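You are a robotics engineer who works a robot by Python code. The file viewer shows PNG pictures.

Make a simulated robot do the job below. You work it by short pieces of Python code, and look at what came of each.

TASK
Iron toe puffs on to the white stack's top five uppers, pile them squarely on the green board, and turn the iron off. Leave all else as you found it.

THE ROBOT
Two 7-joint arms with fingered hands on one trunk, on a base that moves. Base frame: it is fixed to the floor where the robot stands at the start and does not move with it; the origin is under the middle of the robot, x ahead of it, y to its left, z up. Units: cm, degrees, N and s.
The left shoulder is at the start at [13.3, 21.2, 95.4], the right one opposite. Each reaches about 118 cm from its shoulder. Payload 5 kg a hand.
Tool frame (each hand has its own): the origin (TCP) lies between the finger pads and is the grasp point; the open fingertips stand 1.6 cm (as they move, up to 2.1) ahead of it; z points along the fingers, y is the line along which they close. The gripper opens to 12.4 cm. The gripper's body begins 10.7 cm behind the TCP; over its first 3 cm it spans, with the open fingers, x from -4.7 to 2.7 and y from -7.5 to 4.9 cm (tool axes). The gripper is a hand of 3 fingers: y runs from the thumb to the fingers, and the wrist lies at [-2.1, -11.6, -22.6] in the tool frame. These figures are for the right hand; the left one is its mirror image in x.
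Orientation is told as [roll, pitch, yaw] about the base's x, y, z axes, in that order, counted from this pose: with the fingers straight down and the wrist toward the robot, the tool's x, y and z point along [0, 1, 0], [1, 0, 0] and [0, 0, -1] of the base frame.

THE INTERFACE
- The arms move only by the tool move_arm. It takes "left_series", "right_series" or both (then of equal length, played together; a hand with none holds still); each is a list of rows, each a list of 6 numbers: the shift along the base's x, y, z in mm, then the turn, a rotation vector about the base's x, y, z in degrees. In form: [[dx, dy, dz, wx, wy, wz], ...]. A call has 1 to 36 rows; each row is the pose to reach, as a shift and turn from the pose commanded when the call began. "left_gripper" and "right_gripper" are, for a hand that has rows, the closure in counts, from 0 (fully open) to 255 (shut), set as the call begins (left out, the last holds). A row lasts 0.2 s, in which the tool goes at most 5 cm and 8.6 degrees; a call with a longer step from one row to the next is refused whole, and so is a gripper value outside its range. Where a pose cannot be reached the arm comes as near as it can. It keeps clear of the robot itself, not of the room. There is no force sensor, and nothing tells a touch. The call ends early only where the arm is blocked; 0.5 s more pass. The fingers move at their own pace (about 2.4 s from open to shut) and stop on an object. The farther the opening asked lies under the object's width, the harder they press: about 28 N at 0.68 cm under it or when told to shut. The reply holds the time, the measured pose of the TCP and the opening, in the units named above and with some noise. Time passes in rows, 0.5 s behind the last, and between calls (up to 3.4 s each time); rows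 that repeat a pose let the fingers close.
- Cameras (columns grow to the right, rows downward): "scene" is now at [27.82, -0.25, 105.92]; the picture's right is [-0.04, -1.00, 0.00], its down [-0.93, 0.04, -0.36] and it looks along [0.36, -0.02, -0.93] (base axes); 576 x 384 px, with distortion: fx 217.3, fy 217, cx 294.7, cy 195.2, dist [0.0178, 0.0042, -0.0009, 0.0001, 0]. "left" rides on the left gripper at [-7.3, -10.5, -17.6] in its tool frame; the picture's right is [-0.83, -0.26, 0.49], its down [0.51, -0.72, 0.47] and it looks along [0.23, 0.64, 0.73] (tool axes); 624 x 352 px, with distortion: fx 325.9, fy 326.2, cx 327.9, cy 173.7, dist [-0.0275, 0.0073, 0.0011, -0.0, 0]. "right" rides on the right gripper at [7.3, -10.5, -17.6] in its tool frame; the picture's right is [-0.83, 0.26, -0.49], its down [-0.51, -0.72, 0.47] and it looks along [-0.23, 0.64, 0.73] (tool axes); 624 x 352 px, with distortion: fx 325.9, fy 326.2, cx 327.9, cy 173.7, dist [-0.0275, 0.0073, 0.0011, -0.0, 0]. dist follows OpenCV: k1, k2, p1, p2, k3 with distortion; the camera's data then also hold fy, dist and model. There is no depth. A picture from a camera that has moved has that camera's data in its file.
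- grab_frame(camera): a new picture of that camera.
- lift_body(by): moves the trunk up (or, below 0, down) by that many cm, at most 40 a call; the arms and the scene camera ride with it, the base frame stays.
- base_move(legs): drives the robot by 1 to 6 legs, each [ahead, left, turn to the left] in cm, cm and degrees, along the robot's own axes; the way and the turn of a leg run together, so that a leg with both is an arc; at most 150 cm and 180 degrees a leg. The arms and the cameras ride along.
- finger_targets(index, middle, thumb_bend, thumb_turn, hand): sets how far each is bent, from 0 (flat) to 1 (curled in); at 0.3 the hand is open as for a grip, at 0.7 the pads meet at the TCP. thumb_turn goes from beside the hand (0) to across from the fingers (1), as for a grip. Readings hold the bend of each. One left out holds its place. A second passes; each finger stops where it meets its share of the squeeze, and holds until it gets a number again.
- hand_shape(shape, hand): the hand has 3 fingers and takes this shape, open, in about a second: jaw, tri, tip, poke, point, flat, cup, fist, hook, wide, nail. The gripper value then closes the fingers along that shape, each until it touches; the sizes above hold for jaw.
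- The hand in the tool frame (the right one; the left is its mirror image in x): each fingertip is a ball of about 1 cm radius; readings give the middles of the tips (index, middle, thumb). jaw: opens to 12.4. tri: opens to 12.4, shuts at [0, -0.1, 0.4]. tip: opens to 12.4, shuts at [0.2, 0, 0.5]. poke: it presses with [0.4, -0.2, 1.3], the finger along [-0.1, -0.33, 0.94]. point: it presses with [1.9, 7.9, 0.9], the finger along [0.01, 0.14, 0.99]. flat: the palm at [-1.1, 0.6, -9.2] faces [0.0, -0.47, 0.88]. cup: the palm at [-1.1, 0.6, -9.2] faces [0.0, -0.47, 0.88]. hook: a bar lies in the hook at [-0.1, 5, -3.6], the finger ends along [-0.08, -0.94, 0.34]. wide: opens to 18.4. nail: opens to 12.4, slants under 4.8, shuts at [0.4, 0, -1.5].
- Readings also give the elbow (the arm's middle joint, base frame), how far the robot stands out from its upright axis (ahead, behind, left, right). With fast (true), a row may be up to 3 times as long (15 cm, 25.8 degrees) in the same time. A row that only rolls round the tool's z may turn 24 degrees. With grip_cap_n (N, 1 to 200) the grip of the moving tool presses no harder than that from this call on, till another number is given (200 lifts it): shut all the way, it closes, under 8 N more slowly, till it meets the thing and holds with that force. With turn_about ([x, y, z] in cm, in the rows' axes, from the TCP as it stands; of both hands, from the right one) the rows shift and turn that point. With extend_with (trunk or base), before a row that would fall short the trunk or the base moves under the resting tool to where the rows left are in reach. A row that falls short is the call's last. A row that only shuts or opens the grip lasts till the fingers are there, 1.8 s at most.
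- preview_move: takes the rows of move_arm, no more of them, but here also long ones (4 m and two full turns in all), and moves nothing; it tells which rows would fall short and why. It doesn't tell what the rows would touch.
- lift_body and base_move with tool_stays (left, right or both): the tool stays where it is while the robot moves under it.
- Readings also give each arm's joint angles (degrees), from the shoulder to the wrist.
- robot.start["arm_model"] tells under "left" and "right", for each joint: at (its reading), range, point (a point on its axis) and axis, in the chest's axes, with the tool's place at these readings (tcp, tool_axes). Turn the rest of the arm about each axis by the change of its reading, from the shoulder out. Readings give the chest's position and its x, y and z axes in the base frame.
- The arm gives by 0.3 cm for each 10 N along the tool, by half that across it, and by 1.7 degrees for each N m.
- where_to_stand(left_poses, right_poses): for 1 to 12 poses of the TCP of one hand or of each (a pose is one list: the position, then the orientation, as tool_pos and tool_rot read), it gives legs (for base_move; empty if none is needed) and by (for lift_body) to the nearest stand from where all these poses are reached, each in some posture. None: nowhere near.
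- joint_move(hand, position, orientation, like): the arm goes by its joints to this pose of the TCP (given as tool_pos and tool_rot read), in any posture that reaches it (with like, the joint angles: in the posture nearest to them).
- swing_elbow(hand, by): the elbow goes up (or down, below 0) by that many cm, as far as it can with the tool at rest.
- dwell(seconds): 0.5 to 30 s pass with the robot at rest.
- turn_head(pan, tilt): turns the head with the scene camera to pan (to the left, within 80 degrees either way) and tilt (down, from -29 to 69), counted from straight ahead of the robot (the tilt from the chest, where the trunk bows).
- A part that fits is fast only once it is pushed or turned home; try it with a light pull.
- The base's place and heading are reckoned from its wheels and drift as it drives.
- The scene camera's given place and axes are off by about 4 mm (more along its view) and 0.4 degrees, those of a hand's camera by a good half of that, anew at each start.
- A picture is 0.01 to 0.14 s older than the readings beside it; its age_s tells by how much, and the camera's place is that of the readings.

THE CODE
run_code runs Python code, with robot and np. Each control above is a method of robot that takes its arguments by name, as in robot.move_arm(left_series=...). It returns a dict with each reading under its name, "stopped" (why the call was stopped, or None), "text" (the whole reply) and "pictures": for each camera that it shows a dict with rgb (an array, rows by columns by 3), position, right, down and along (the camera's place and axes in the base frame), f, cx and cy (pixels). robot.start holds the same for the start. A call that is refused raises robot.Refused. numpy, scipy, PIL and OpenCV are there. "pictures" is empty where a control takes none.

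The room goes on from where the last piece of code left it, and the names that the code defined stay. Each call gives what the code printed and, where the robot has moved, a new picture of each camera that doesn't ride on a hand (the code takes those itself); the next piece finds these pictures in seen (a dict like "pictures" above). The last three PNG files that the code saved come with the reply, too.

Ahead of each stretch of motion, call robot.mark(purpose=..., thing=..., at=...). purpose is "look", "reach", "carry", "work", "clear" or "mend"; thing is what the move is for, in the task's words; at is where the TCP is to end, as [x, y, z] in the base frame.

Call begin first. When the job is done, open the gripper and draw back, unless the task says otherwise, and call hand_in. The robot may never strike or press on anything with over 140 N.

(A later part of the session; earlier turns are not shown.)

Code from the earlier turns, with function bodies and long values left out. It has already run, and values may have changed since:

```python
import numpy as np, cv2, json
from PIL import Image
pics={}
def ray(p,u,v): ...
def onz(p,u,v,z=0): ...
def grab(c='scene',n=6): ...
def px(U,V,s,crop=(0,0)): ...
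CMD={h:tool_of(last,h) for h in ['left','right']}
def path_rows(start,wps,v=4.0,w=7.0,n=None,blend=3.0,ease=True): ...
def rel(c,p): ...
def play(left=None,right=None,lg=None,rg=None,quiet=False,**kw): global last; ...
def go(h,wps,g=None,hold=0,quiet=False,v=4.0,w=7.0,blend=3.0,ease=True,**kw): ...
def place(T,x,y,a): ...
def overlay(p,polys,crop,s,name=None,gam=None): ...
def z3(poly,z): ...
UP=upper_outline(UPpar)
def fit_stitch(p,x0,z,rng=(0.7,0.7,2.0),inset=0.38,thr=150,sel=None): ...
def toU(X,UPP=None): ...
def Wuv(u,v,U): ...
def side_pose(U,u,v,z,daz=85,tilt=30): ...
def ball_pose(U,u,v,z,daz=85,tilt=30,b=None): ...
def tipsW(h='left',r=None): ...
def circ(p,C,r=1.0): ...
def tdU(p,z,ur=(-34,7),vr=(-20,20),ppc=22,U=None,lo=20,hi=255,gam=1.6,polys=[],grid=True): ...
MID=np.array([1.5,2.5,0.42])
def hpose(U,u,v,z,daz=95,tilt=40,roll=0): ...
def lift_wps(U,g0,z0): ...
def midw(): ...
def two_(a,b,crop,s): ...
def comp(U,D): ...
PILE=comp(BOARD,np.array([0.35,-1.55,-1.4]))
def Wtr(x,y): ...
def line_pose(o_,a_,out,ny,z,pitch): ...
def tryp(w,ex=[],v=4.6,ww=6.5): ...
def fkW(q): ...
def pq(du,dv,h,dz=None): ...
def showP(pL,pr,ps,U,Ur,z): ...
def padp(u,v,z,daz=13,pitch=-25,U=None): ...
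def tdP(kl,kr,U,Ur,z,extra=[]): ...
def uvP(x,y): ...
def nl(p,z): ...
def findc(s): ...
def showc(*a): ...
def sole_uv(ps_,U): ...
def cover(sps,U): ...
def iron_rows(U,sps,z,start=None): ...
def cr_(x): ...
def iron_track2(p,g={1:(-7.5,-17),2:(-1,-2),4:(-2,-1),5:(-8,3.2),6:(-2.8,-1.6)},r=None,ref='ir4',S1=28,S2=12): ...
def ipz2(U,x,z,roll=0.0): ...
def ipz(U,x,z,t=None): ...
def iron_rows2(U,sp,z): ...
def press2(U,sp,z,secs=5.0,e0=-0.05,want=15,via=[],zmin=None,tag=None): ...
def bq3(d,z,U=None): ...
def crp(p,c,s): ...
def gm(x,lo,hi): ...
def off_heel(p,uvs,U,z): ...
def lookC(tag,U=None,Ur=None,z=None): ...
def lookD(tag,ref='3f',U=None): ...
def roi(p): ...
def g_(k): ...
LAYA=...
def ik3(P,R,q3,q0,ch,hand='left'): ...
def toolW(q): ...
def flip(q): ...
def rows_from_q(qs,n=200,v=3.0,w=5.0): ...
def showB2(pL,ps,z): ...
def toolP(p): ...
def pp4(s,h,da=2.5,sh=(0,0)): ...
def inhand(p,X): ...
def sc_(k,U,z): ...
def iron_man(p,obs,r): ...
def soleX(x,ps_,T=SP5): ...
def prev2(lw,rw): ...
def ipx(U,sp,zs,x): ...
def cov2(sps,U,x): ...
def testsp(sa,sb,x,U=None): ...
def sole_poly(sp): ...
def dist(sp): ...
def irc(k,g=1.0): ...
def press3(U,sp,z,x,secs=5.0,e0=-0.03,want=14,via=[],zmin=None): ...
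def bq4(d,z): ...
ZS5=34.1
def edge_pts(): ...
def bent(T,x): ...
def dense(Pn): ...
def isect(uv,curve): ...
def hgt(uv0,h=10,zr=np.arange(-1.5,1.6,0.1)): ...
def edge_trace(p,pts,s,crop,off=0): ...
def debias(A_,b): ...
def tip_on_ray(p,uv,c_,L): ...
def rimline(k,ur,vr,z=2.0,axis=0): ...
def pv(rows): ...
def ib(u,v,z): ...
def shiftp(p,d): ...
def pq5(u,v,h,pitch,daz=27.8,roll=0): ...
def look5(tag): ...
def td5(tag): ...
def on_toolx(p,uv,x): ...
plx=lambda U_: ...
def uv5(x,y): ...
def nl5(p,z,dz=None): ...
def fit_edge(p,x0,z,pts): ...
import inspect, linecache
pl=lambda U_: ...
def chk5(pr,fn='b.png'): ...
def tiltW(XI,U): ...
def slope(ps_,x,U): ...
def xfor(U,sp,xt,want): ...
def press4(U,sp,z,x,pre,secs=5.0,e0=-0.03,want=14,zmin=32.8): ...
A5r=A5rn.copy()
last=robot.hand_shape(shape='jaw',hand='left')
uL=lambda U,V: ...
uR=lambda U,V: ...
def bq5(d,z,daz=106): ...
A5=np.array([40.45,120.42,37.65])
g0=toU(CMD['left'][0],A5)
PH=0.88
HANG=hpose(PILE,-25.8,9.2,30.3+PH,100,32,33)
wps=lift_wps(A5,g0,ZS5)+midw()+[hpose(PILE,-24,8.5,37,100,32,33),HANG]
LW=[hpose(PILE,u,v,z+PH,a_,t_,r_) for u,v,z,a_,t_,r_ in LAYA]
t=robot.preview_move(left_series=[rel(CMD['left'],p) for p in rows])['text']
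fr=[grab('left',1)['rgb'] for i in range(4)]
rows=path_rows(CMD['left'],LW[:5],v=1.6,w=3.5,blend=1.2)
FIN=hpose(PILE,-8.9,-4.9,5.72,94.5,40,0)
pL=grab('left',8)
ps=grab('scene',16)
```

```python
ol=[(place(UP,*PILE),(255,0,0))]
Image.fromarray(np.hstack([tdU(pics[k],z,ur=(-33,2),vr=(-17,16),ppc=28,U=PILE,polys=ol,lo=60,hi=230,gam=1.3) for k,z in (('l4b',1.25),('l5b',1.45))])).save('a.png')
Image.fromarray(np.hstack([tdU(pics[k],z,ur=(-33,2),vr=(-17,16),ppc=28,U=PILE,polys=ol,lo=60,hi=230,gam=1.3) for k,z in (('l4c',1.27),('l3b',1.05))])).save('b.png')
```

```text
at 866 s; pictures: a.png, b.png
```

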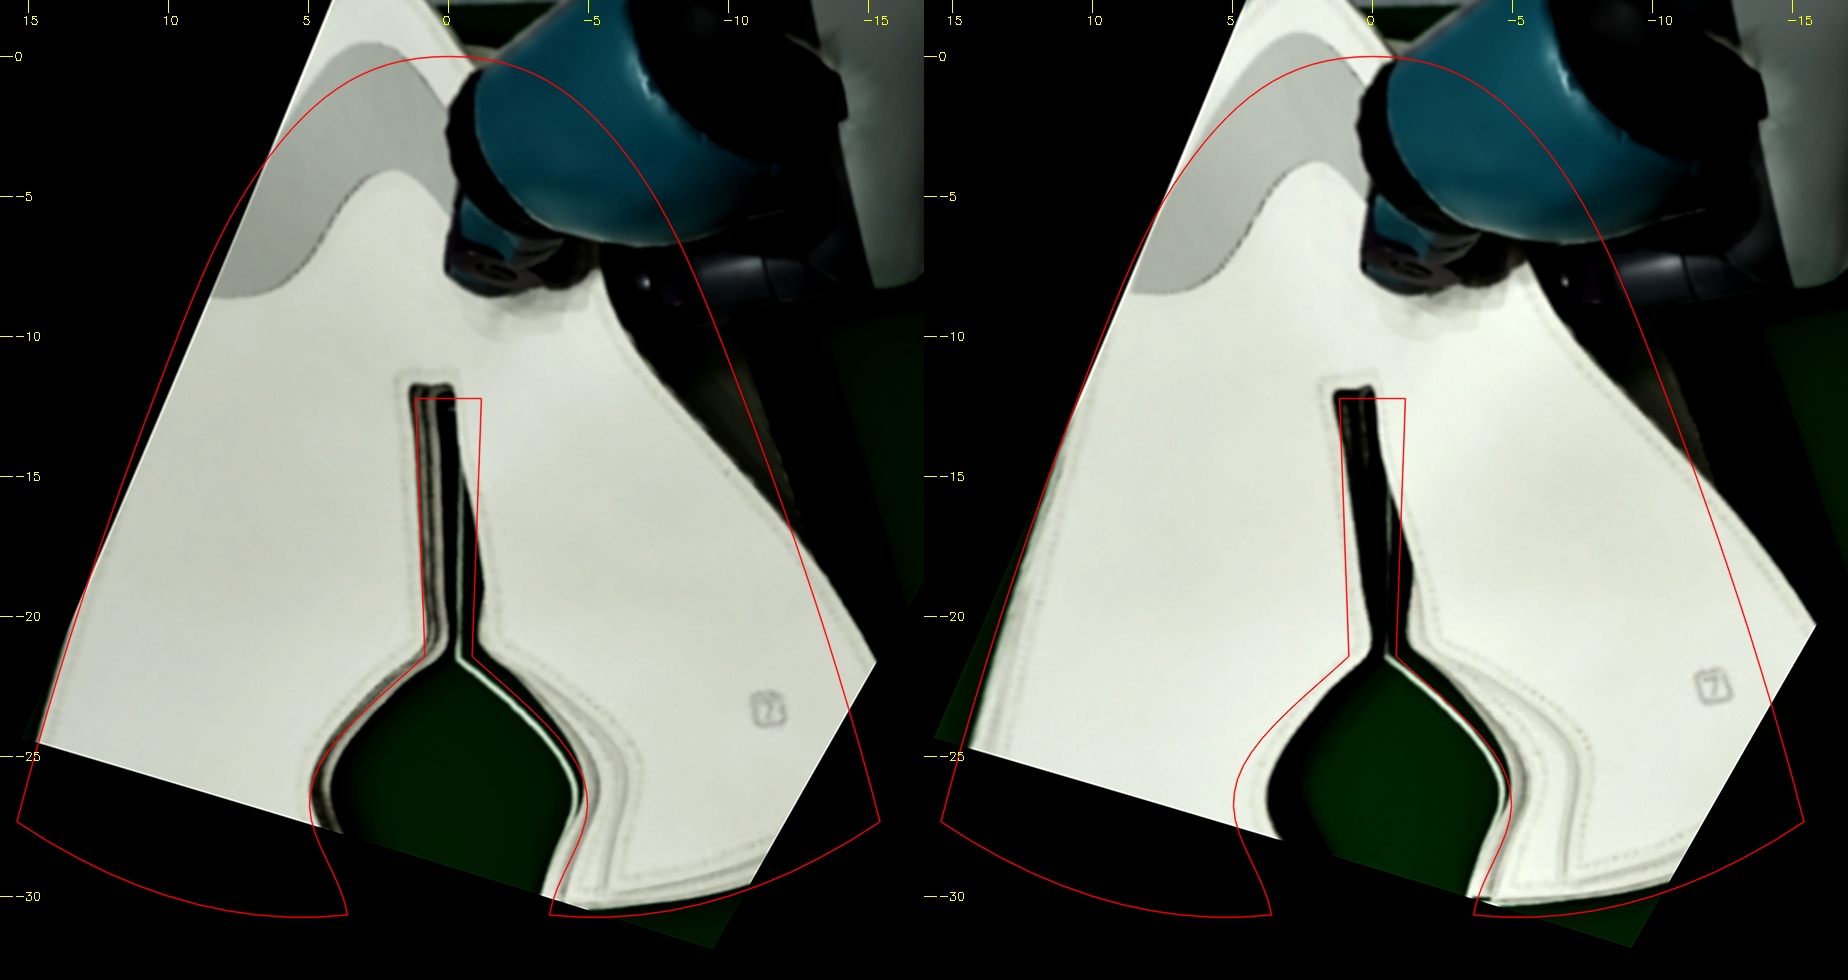

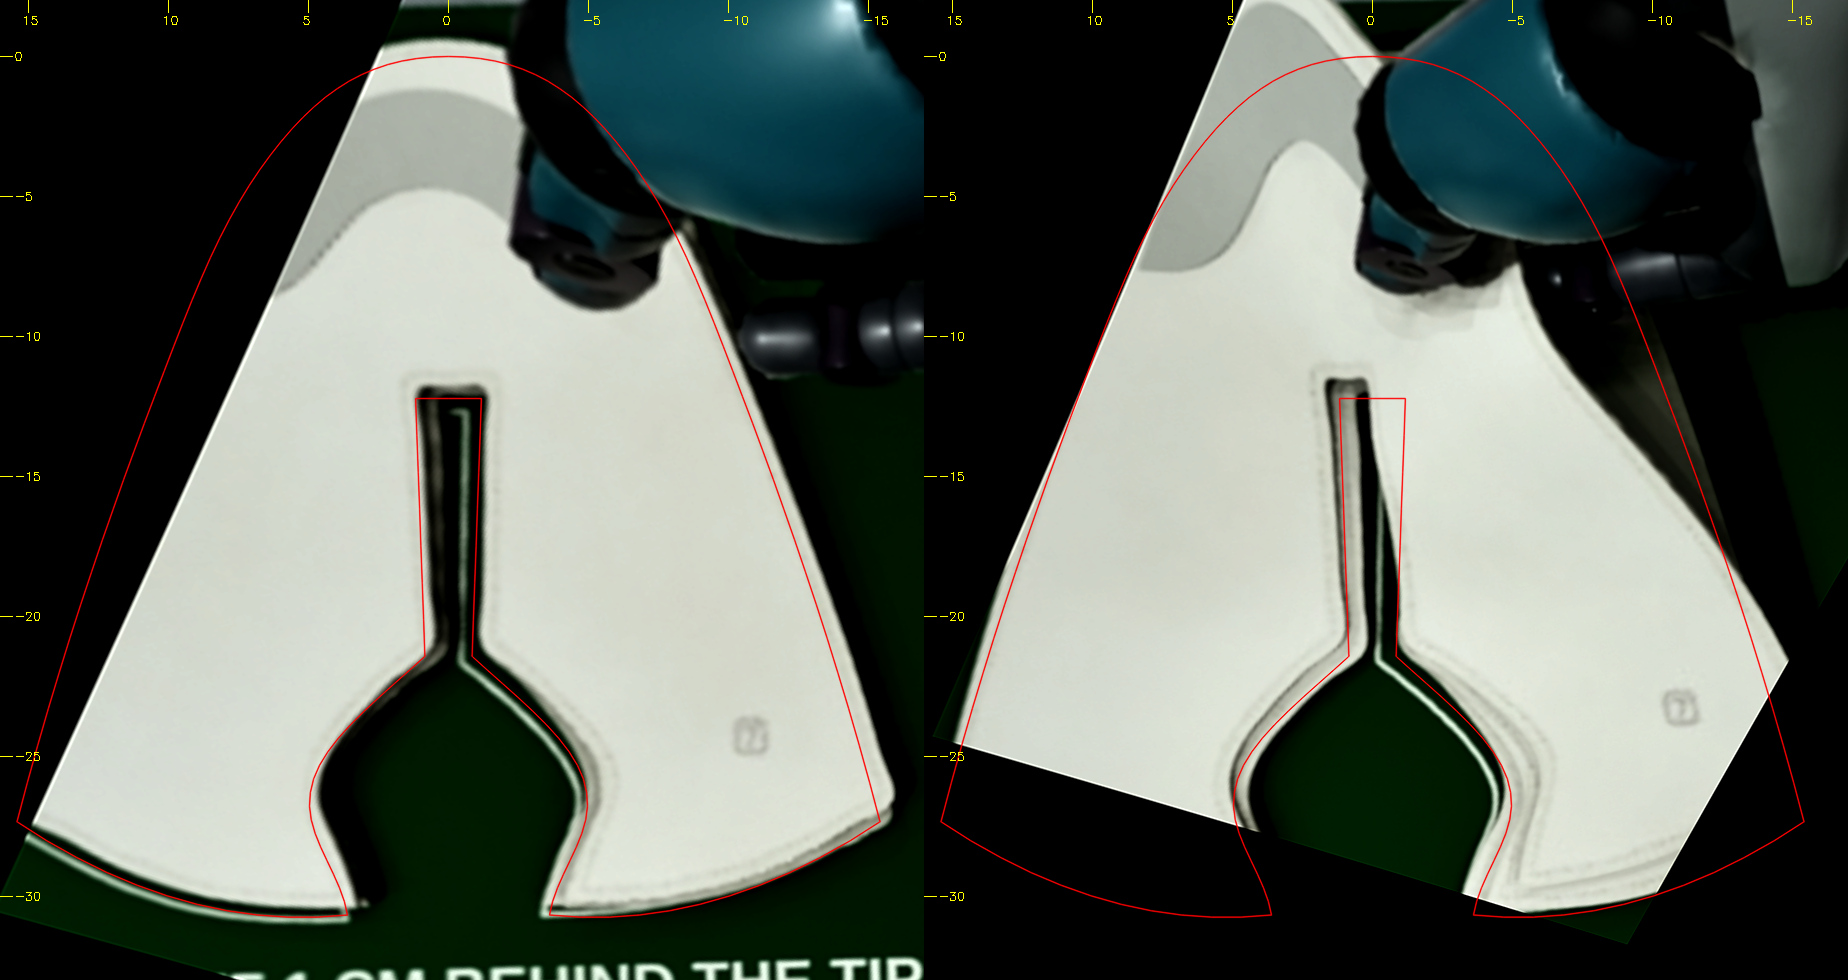

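```python
go('left',[hpose(PILE,-9.2,-5.3,5.58,89.2,40,0)],v=0.4,w=1.5)
pL=grab('left',8); pics['l5b2']=pL; ps=grab('scene',16); pics['sl5b2']=ps
Image.fromarray(np.hstack([tdU(pics[k],z,ur=(-33,2),vr=(-17,16),ppc=28,U=PILE,polys=ol,lo=60,hi=230,gam=1.3) for k,z in (('l4b',1.25),('l5b2',1.45))])).save('a.png')
Image.fromarray(two_('sl4b','sl5b2',(120,170,215,250),9)).save('c.png')
```

```text
left [-44.95, 108.03, 5.47] [-0.2, 50.2, -87.3] w 0.0 q [110.1, 46.3, -128.2, 54.3, -73.1, 19.5, 15.5] cmd-err [-0.09  0.22 -0.11]
right [65.94, 99.02, 51.05] [0.1, -0.1, 135.1] w 0.8 q [-47.6, 104.2, 84.5, 86.8, 117.6, -52.5, -50.5] cmd-err [-0.06  0.02  0.05]
t 867.6 base [8.23, 22.49, 85.6] chest [9.54, 37.63, 84.89] stopped None
at 868 s; pictures: scene, a.png, c.png
```

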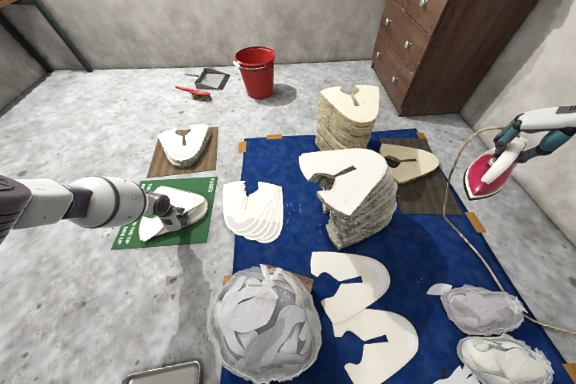

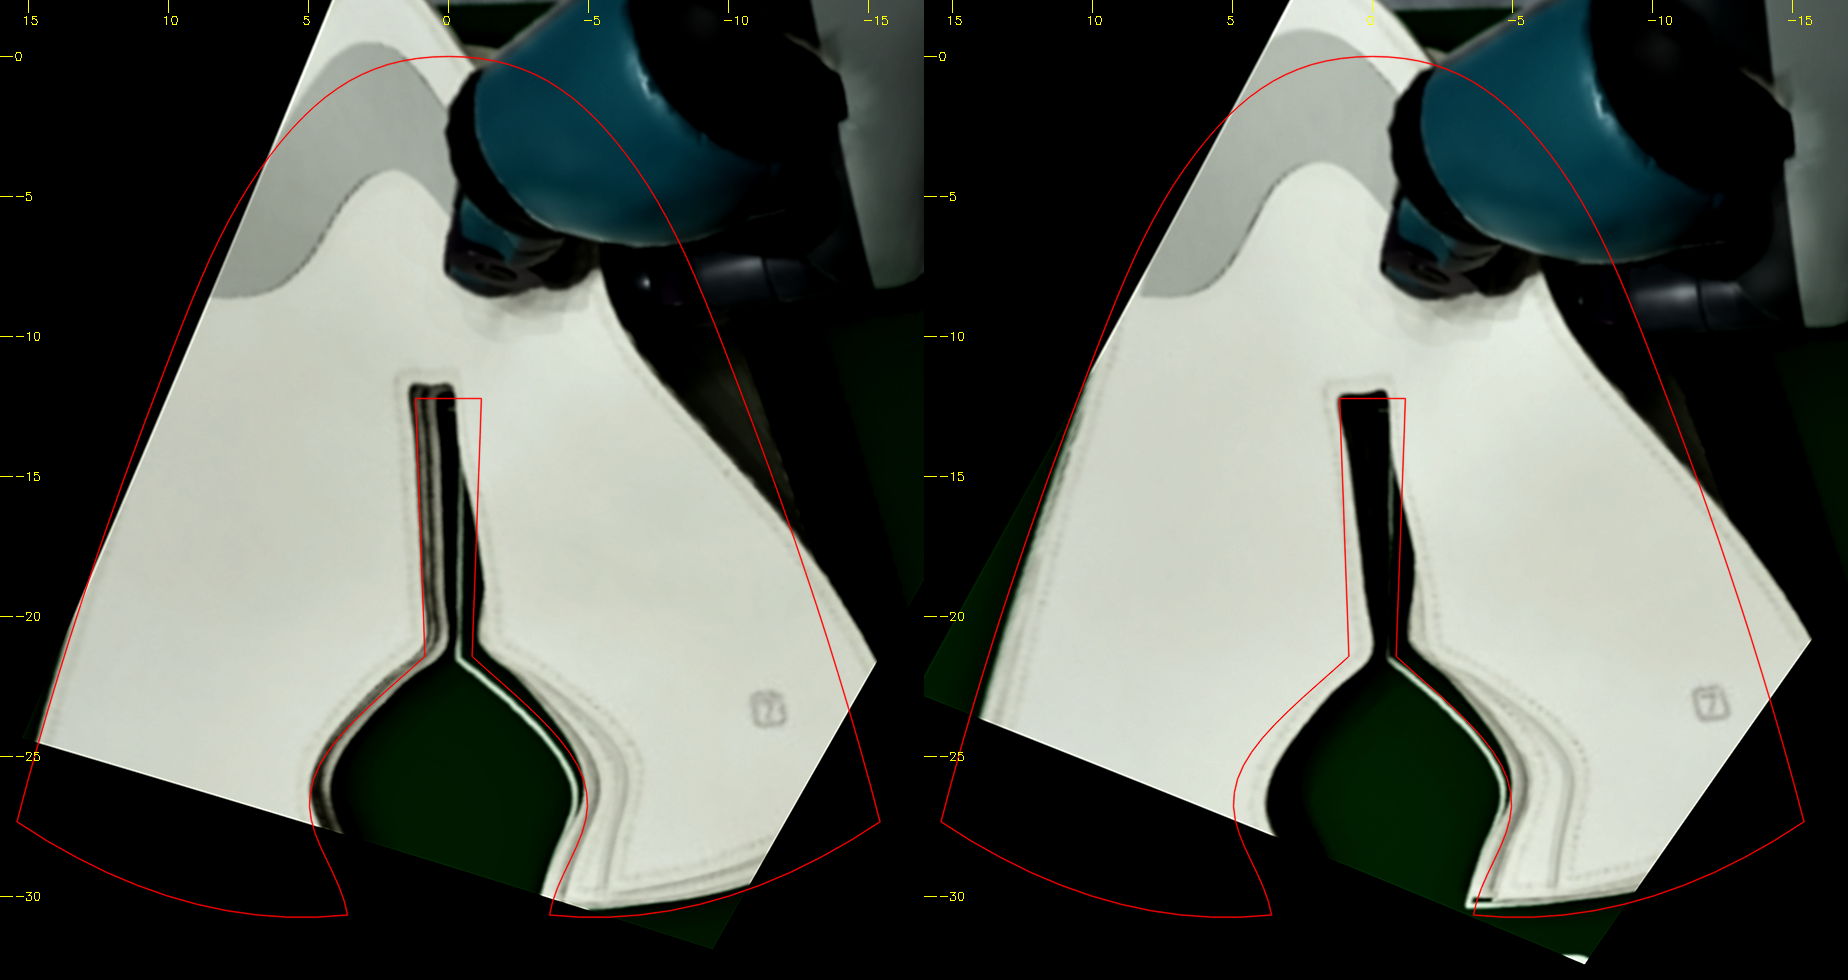

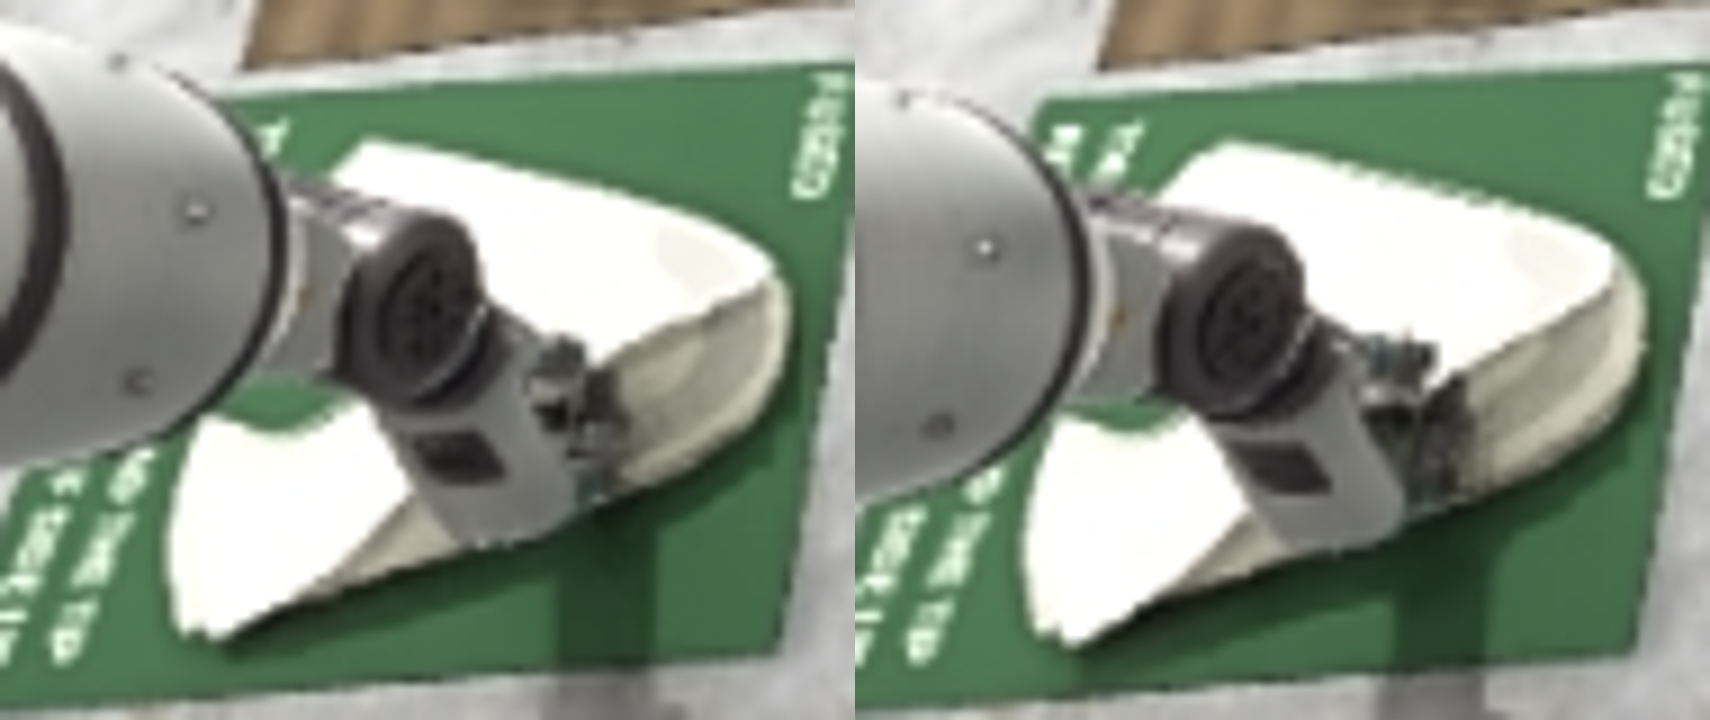

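```python
w=[hpose(PILE,-9.6,-5.0,5.58,82,40,0)]
rows=path_rows(CMD['left'],w,v=0.4,w=2)
t=robot.preview_move(left_series=[rel(CMD['left'],p) for p in rows])['text']; assert t.startswith('every')
play(left=rows)
pL=grab('left',8); pics['l5b3']=pL; ps=grab('scene',16); pics['sl5b3']=ps
Image.fromarray(np.hstack([tdU(pics[k],z,ur=(-33,2),vr=(-17,16),ppc=28,U=PILE,polys=ol,lo=60,hi=230,gam=1.3) for k,z in (('l5b2',1.45),('l5b3',1.45))])).save('a.png')
Image.fromarray(two_('sl4b','sl5b3',(120,170,215,250),9)).save('c.png')
```

```text
left [-45.3, 108.2, 5.59] [-0.2, 50.3, -94.5] w 0.0 q [106.0, 48.5, -119.0, 52.8, -73.2, 22.4, 2.1] cmd-err [-0.02  0.11  0.01]
right [65.93, 99.02, 51.05] [0.1, -0.1, 135.1] w 0.78 q [-47.5, 104.2, 84.5, 86.9, 117.6, -52.5, -50.4] cmd-err [-0.07  0.02  0.05]
t 869.4 base [8.23, 22.49, 85.6] chest [9.45, 37.62, 84.83] stopped None
at 869 s; pictures: scene, a.png, c.png
```

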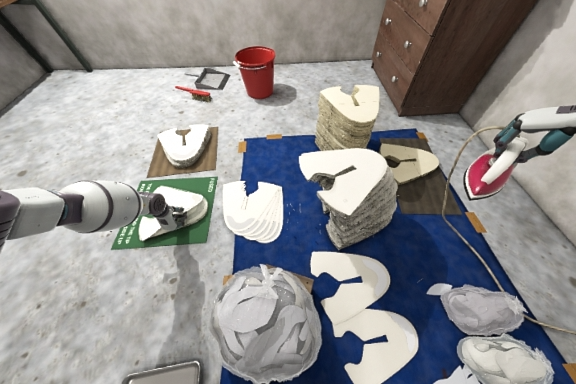

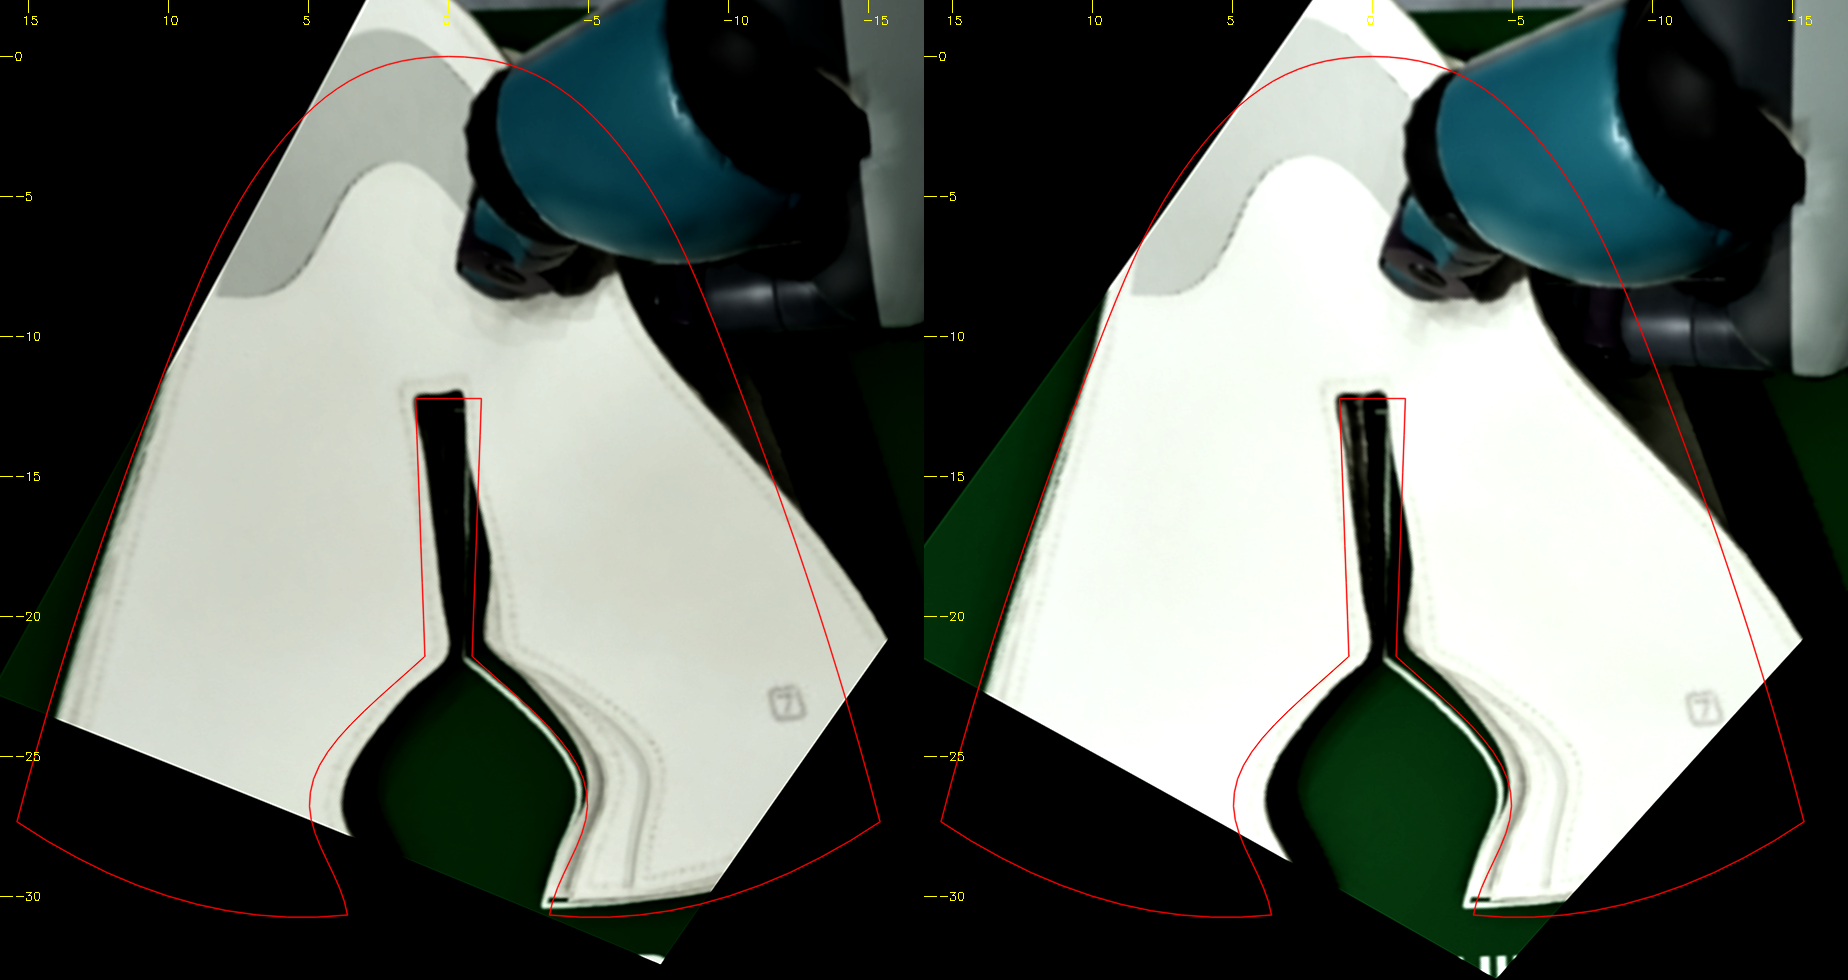

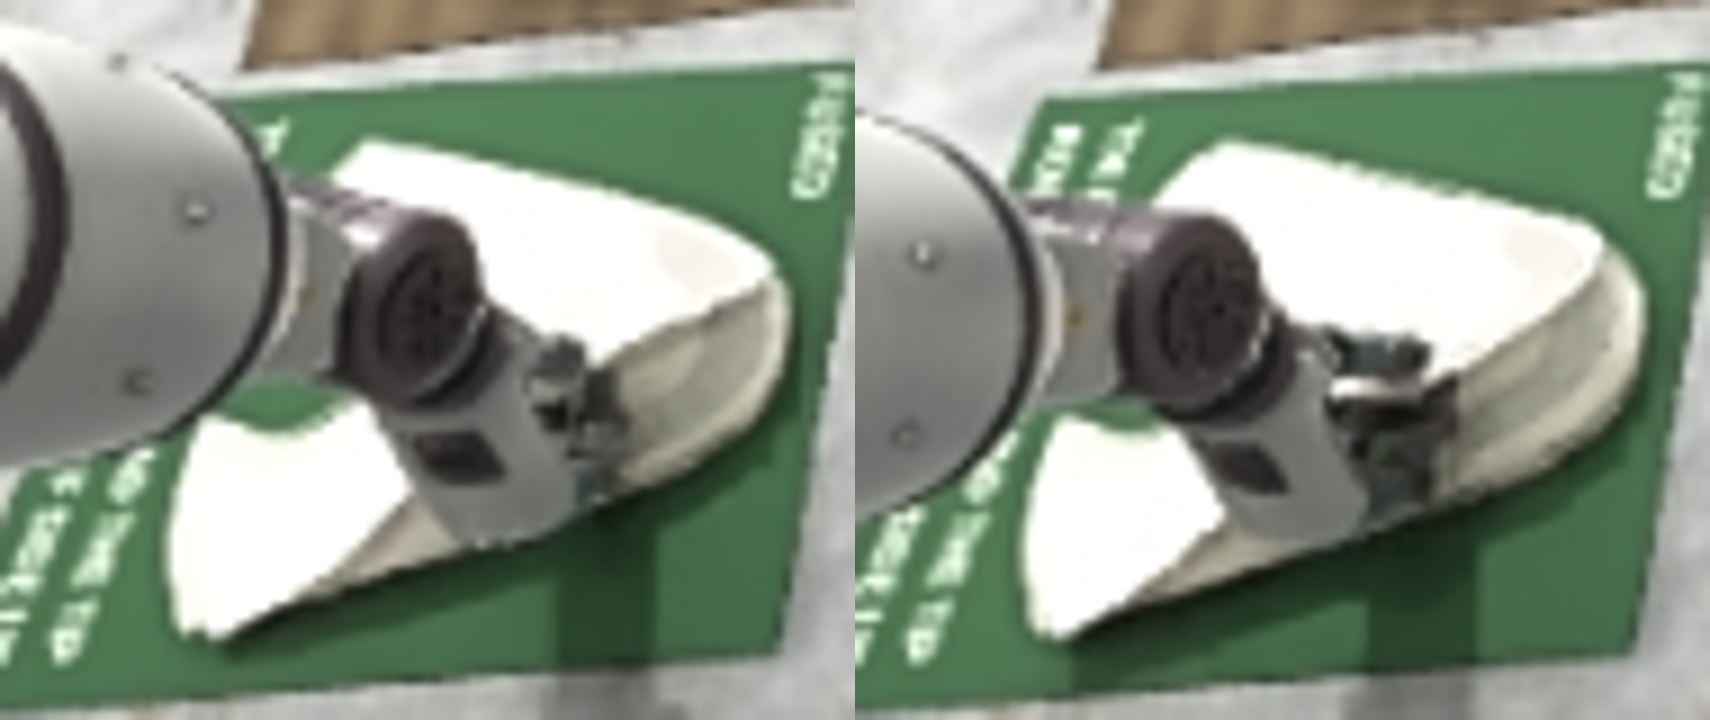

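```python
robot.mark(purpose='clear',thing='upper 5',at=[float(v) for v in np.round(hpose(PILE,-14,-16,12)[0],1)])
rows=[CMD['left']]*2+path_rows(CMD['left'],[hpose(PILE,-9.4,-10.5,5.56,86,40,0),hpose(PILE,-14,-16,12,92,38,0)],v=1.5,w=4,blend=1.0)
t=robot.preview_move(left_series=[rel(CMD['left'],p) for p in rows])['text']; assert t.startswith('every')
play(left=rows,lg=210)
pL=grab('left',10); pics['l5c']=pL; ps=grab('scene',20); pics['sl5c']=ps
Image.fromarray(np.hstack([tdU(pics[k],z,ur=(-33,2),vr=(-18,16),ppc=27,U=PILE,polys=ol,lo=60,hi=230,gam=1.3) for k,z in (('l4c',1.27),('l5c',1.45))])).save('a.png')
Image.fromarray(two_('l4c','l5c',(300,0,624,352),2.8)).save('b.png')
Image.fromarray(two_('sl4c','sl5c',(120,170,215,250),9)).save('c.png')
```

```text
left [-48.98, 96.88, 11.92] [-0.1, 51.9, -84.7] w 2.31 q [111.0, 66.1, -121.0, 80.1, -113.8, 22.0, 46.9] cmd-err [-0.01  0.05 -0.08]
right [65.94, 99.01, 51.04] [0.2, -0.1, 135.1] w 0.71 q [-47.5, 104.2, 84.5, 86.9, 117.6, -52.5, -50.5] cmd-err [-0.06  0.01  0.04]
t 873.3 base [8.23, 22.49, 85.6] chest [9.46, 37.62, 84.84] stopped None
at 873 s; pictures: scene, a.png, b.png, c.png
```

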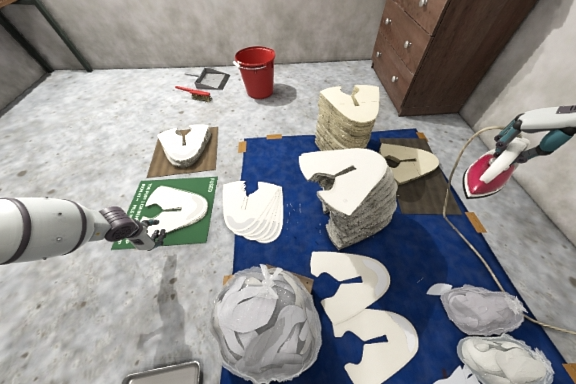

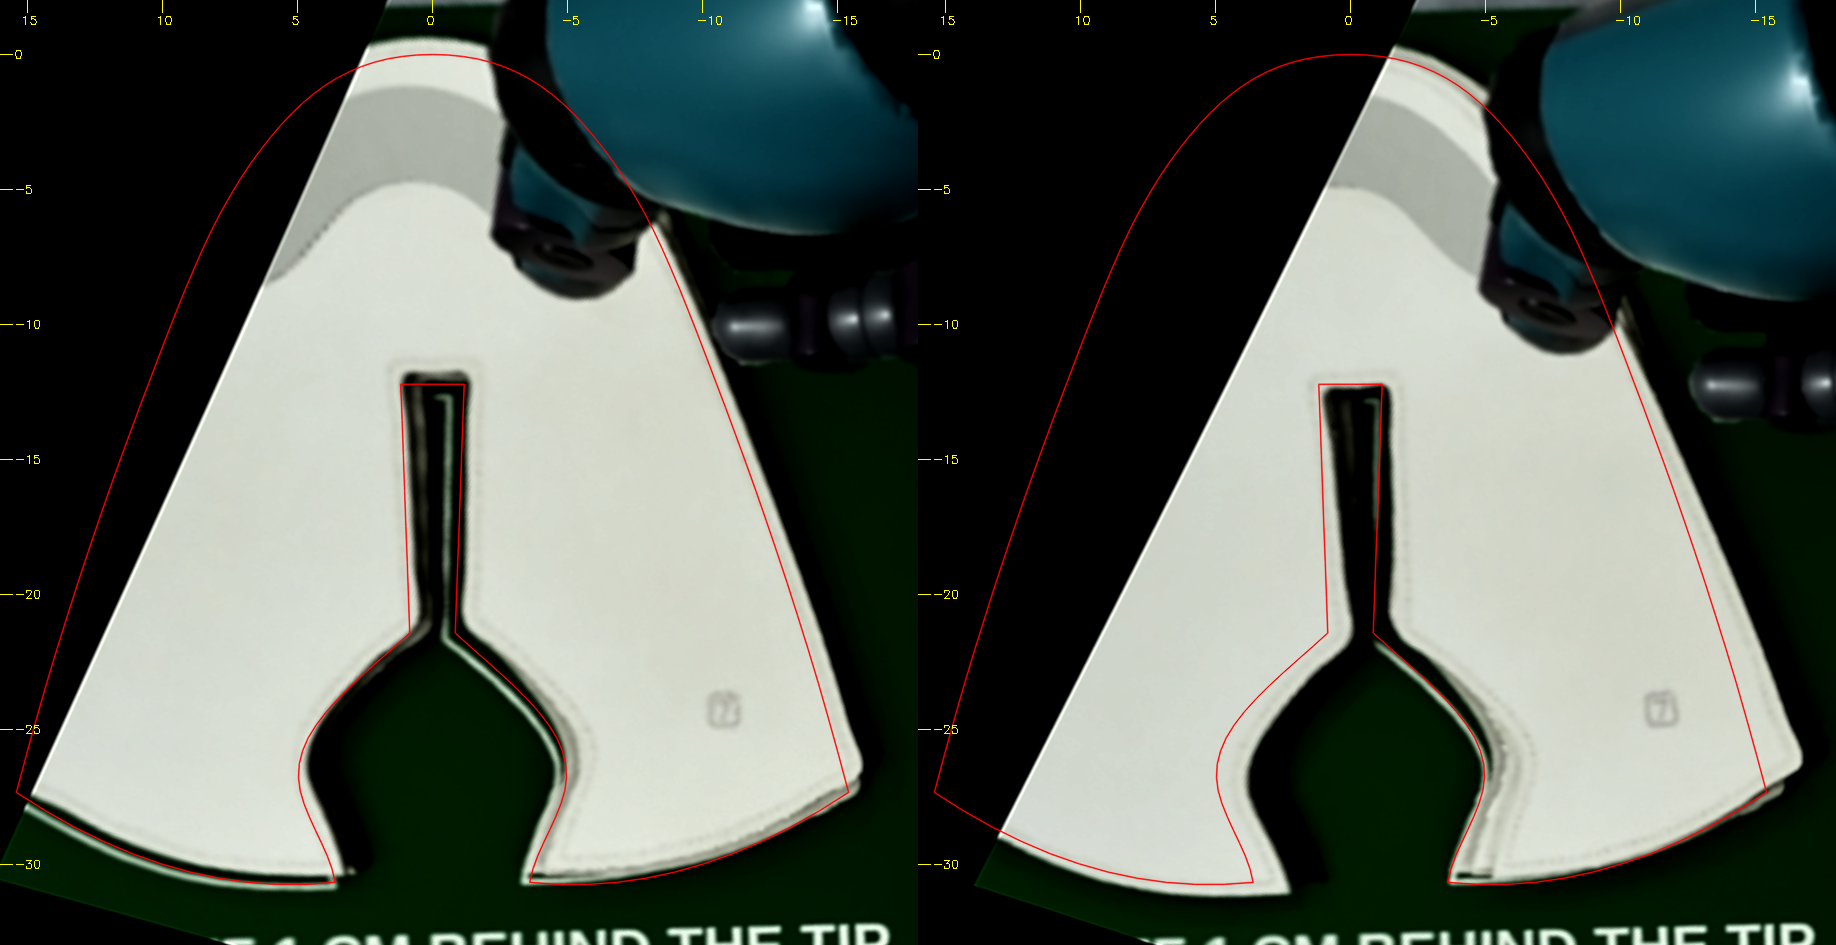

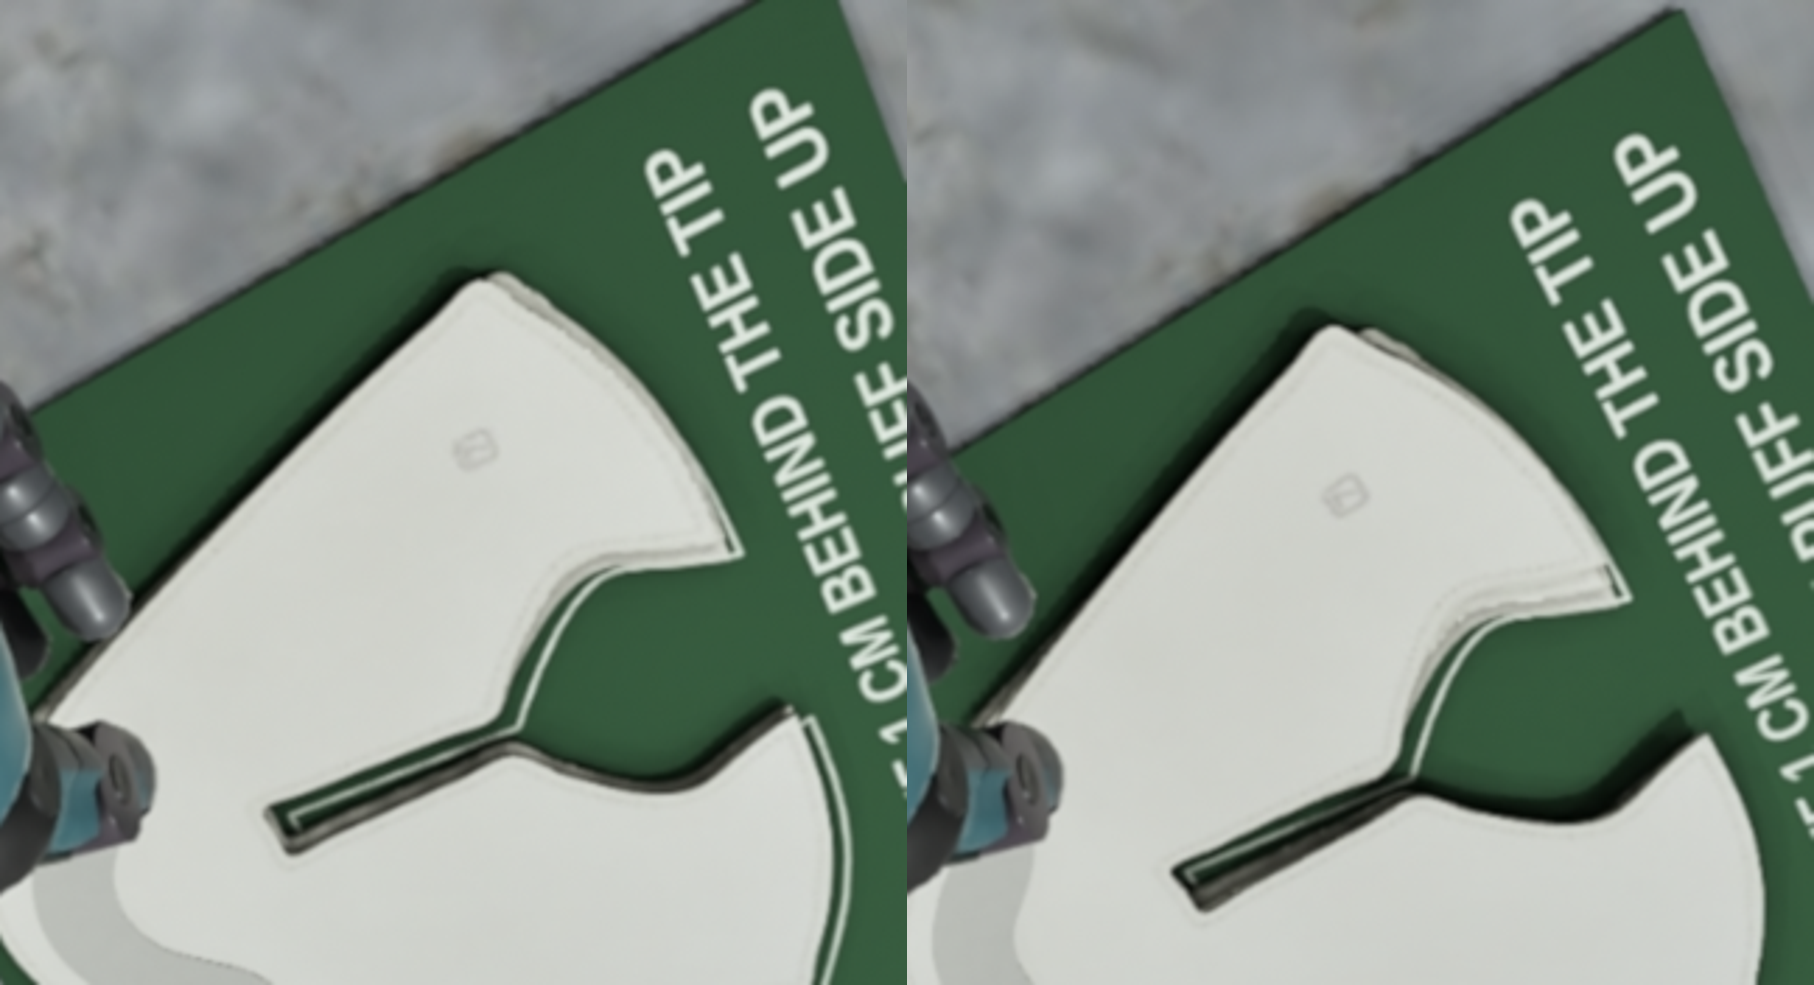

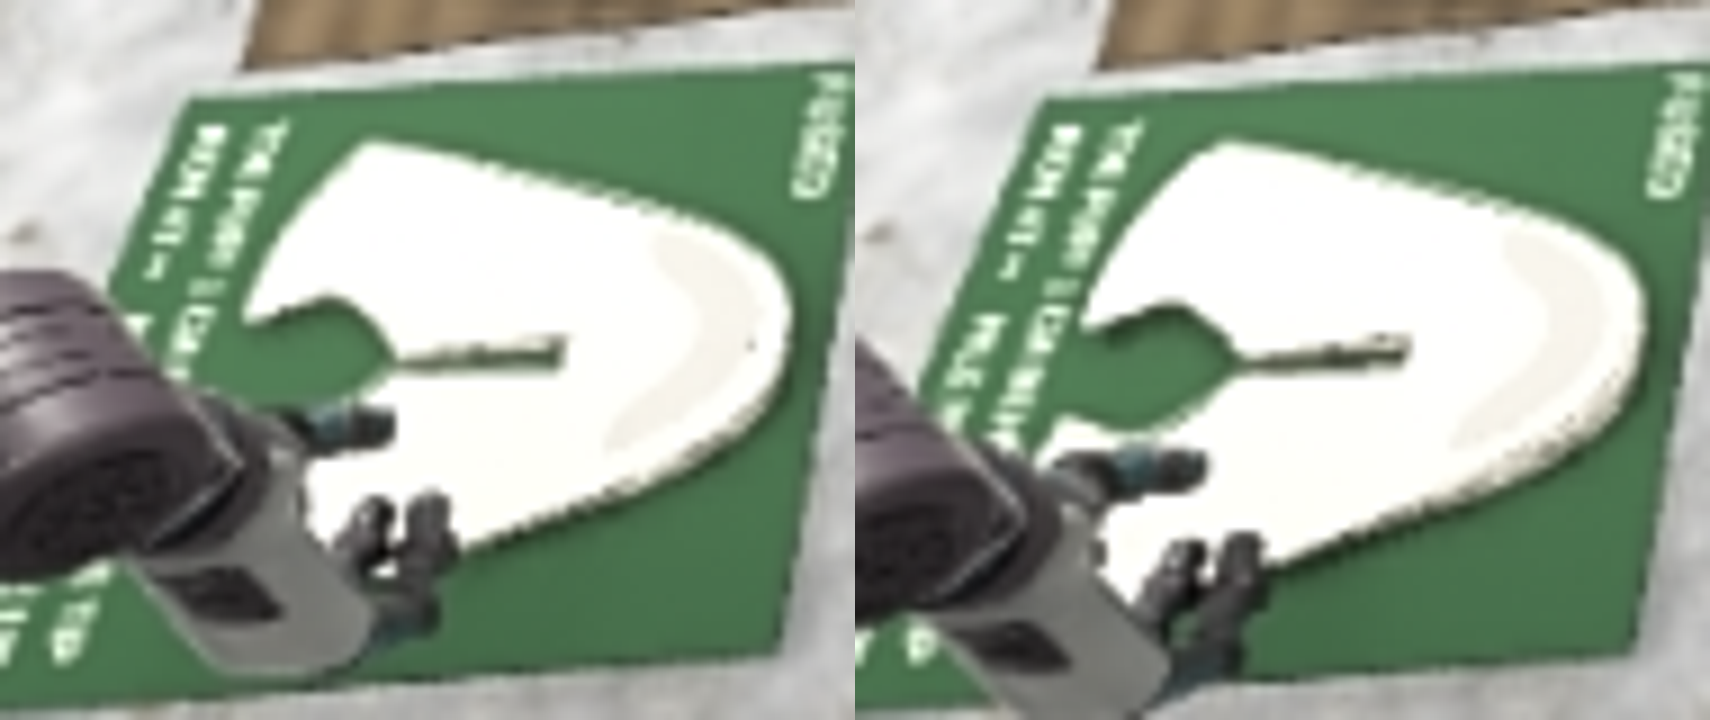

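```python
pL=pics['l5c']
P5,sc,md=fit_stitch(pL,comp(PILE,(-0.2,0.3,2.7)),1.45,rng=(0.7,0.7,2)); print(np.round(toU(P5[:2],PILE)[:2],2),P5[2]-PILE[2],sc,md)
P4,sc,md=fit_stitch(pics['l4c'],PILE,1.27,rng=(0.7,0.7,2)); print(np.round(toU(P4[:2],PILE)[:2],2),P4[2]-PILE[2],sc,md)
P3,sc,md=fit_stitch(pics['l3c'],PILE,1.07,rng=(0.7,0.7,2)); print(np.round(toU(P3[:2],PILE)[:2],2),P3[2]-PILE[2],sc,md)
# board reference: line corner at the near inner heel corner
for k,uv in (('l4c',(743,553)),('l5c',(1630-907,600))):
    print(k,np.round(toU(onz(pics[k],*px(*uv,2.8,(300,0)),0.5),PILE),2))
for nm,U in (('3',P3),('4',P4),('5',P5)): print(nm,np.round([toU(Wuv(*q,U),PILE)[:2]-q for q in [(0,0),(-27.33,-15.41),(-27.33,15.41),(-18,0)]],2).tolist())
# finger joints in the tool frame from the right camera
pr=pics['rk5c']; Pk,Rk=bq5(0.45,ZS5+1.35)
for nm,uv,x in (('ball',(295,150),1.45),('dj',(305,325),2.4),('mj',(175,440),2.4)):
    o=np.array(pr['position']); d=ray(pr,*px(*uv,10,(70,0))); ot=Rk.T@(o-Pk); dt=Rk.T@d; print(nm,np.round(ot+dt*(x-ot[0])/dt[0],2))
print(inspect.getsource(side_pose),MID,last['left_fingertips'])
```

```text
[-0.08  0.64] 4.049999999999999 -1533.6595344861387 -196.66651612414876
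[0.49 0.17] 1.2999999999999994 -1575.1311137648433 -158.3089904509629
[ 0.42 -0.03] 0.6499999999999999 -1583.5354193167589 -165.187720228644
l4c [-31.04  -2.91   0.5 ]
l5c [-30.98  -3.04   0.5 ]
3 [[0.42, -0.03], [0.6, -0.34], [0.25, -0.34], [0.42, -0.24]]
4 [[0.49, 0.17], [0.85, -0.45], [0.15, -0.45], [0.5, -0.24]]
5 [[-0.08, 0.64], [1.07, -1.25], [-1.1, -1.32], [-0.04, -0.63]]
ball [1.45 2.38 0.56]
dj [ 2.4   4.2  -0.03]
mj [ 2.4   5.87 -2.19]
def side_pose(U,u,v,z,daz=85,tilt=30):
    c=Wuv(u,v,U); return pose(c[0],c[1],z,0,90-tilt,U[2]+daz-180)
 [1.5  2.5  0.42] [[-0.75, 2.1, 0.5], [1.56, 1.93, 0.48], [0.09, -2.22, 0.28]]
at 873 s; pictures: none, as the robot has not moved
```

```python
Ee=toU(Wuv(-25.6,-14.94,P5),PILE)[:2]; ne=np.array([0.335,-0.942]); print(Ee)
IDX=np.array([-0.85,4.2,0.65])
for tilt in (55,60,65):
  for daz in (90,97):
    w=[ball_pose(PILE,*(Ee+ne*3.2),5,daz,tilt,IDX),ball_pose(PILE,*(Ee+ne*2.2),1.95,daz,tilt,IDX),ball_pose(PILE,*(Ee+ne*0.2),1.95,daz,tilt,IDX)]
    rows=path_rows(CMD['left'],w,v=3,w=7,blend=1)
    print(tilt,daz,len(rows),robot.preview_move(left_series=[rel(CMD['left'],p) for p in rows])['text'].split('\n')[0][:200])
```

```text
[-24.56 -16.07]
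55 90 7 every row is in reach
55 97 7 every row is in reach
60 90 7 every row is in reach
60 97 7 every row is in reach
65 90 8 left hand would fall short: row 8 (row 8: the arm is stretched; short by 0.3 cm and 0.0 degrees; no clear posture reaches the last pose from here; it does with the base 7.1 cm ahead and 7.1 to the lef
65 97 8 left hand would fall short: row 8 (row 8: the arm is stretched; short by 1.0 cm and 0.0 degrees; no clear posture reaches the last pose from here; it does with the base 7.1 cm ahead and 7.1 to the lef
at 873 s; pictures: scene
```

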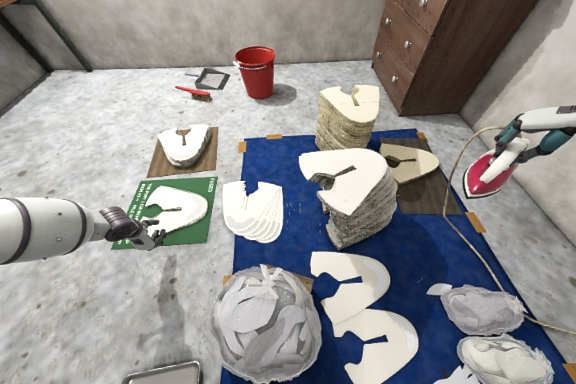

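```python
IDX=np.array([-0.85,4.8,0.65])
def tp(d,z,du=0): return ball_pose(PILE,*(Ee+ne*d+[du,0]),z,93,58,IDX)
robot.mark(purpose='mend',thing='upper 5 (square it on the pile)',at=[float(v) for v in np.round(tp(0.5,1.95)[0],1)])
rows=path_rows(CMD['left'],[tp(3.4,5.5),tp(2.4,2.7)],v=2,w=5,blend=1)
t=robot.preview_move(left_series=[rel(CMD['left'],p) for p in rows])['text']; assert t.startswith('every')
play(left=rows,lg=100)
print(last['left_fingertips'],np.round([toU(t,PILE) for t in tipsW()],2))
pL=grab('left',10); pics['l5d']=pL; ps=grab('scene',10)
overlay(pL,[(circ(pL,t),(255,0,0)) for t in tipsW()]+[(z3(place(UP,*P5),1.45),(0,0,255))],(230,100,560,352),4,'b.png',gam=1.2)
overlay(ps,[],(100,170,215,270),9,'a.png',gam=1.0)
```

```text
left [-58.24, 97.79, 5.69] [0.0, 32.0, -83.5] w 7.24 q [100.1, 53.3, -109.2, 43.3, -65.7, 45.5, -6.0] cmd-err [-0.09  0.1  -0.1 ]
right [65.93, 99.02, 51.05] [0.2, -0.1, 135.1] w 0.7 q [-47.6, 104.2, 84.5, 86.8, 117.6, -52.5, -50.5] cmd-err [-0.07  0.02  0.05]
t 875.5 base [8.23, 22.49, 85.6] chest [9.39, 37.65, 84.98] stopped None
[[-0.8, 4.75, 0.48], [1.62, 4.68, 0.52], [-0.01, -4.91, 0.31]] [[-23.8  -18.26   2.77]
 [-21.39 -18.06   2.77]
 [-23.41 -10.13   8.03]]
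at 875 s; pictures: scene, b.png, a.png
```

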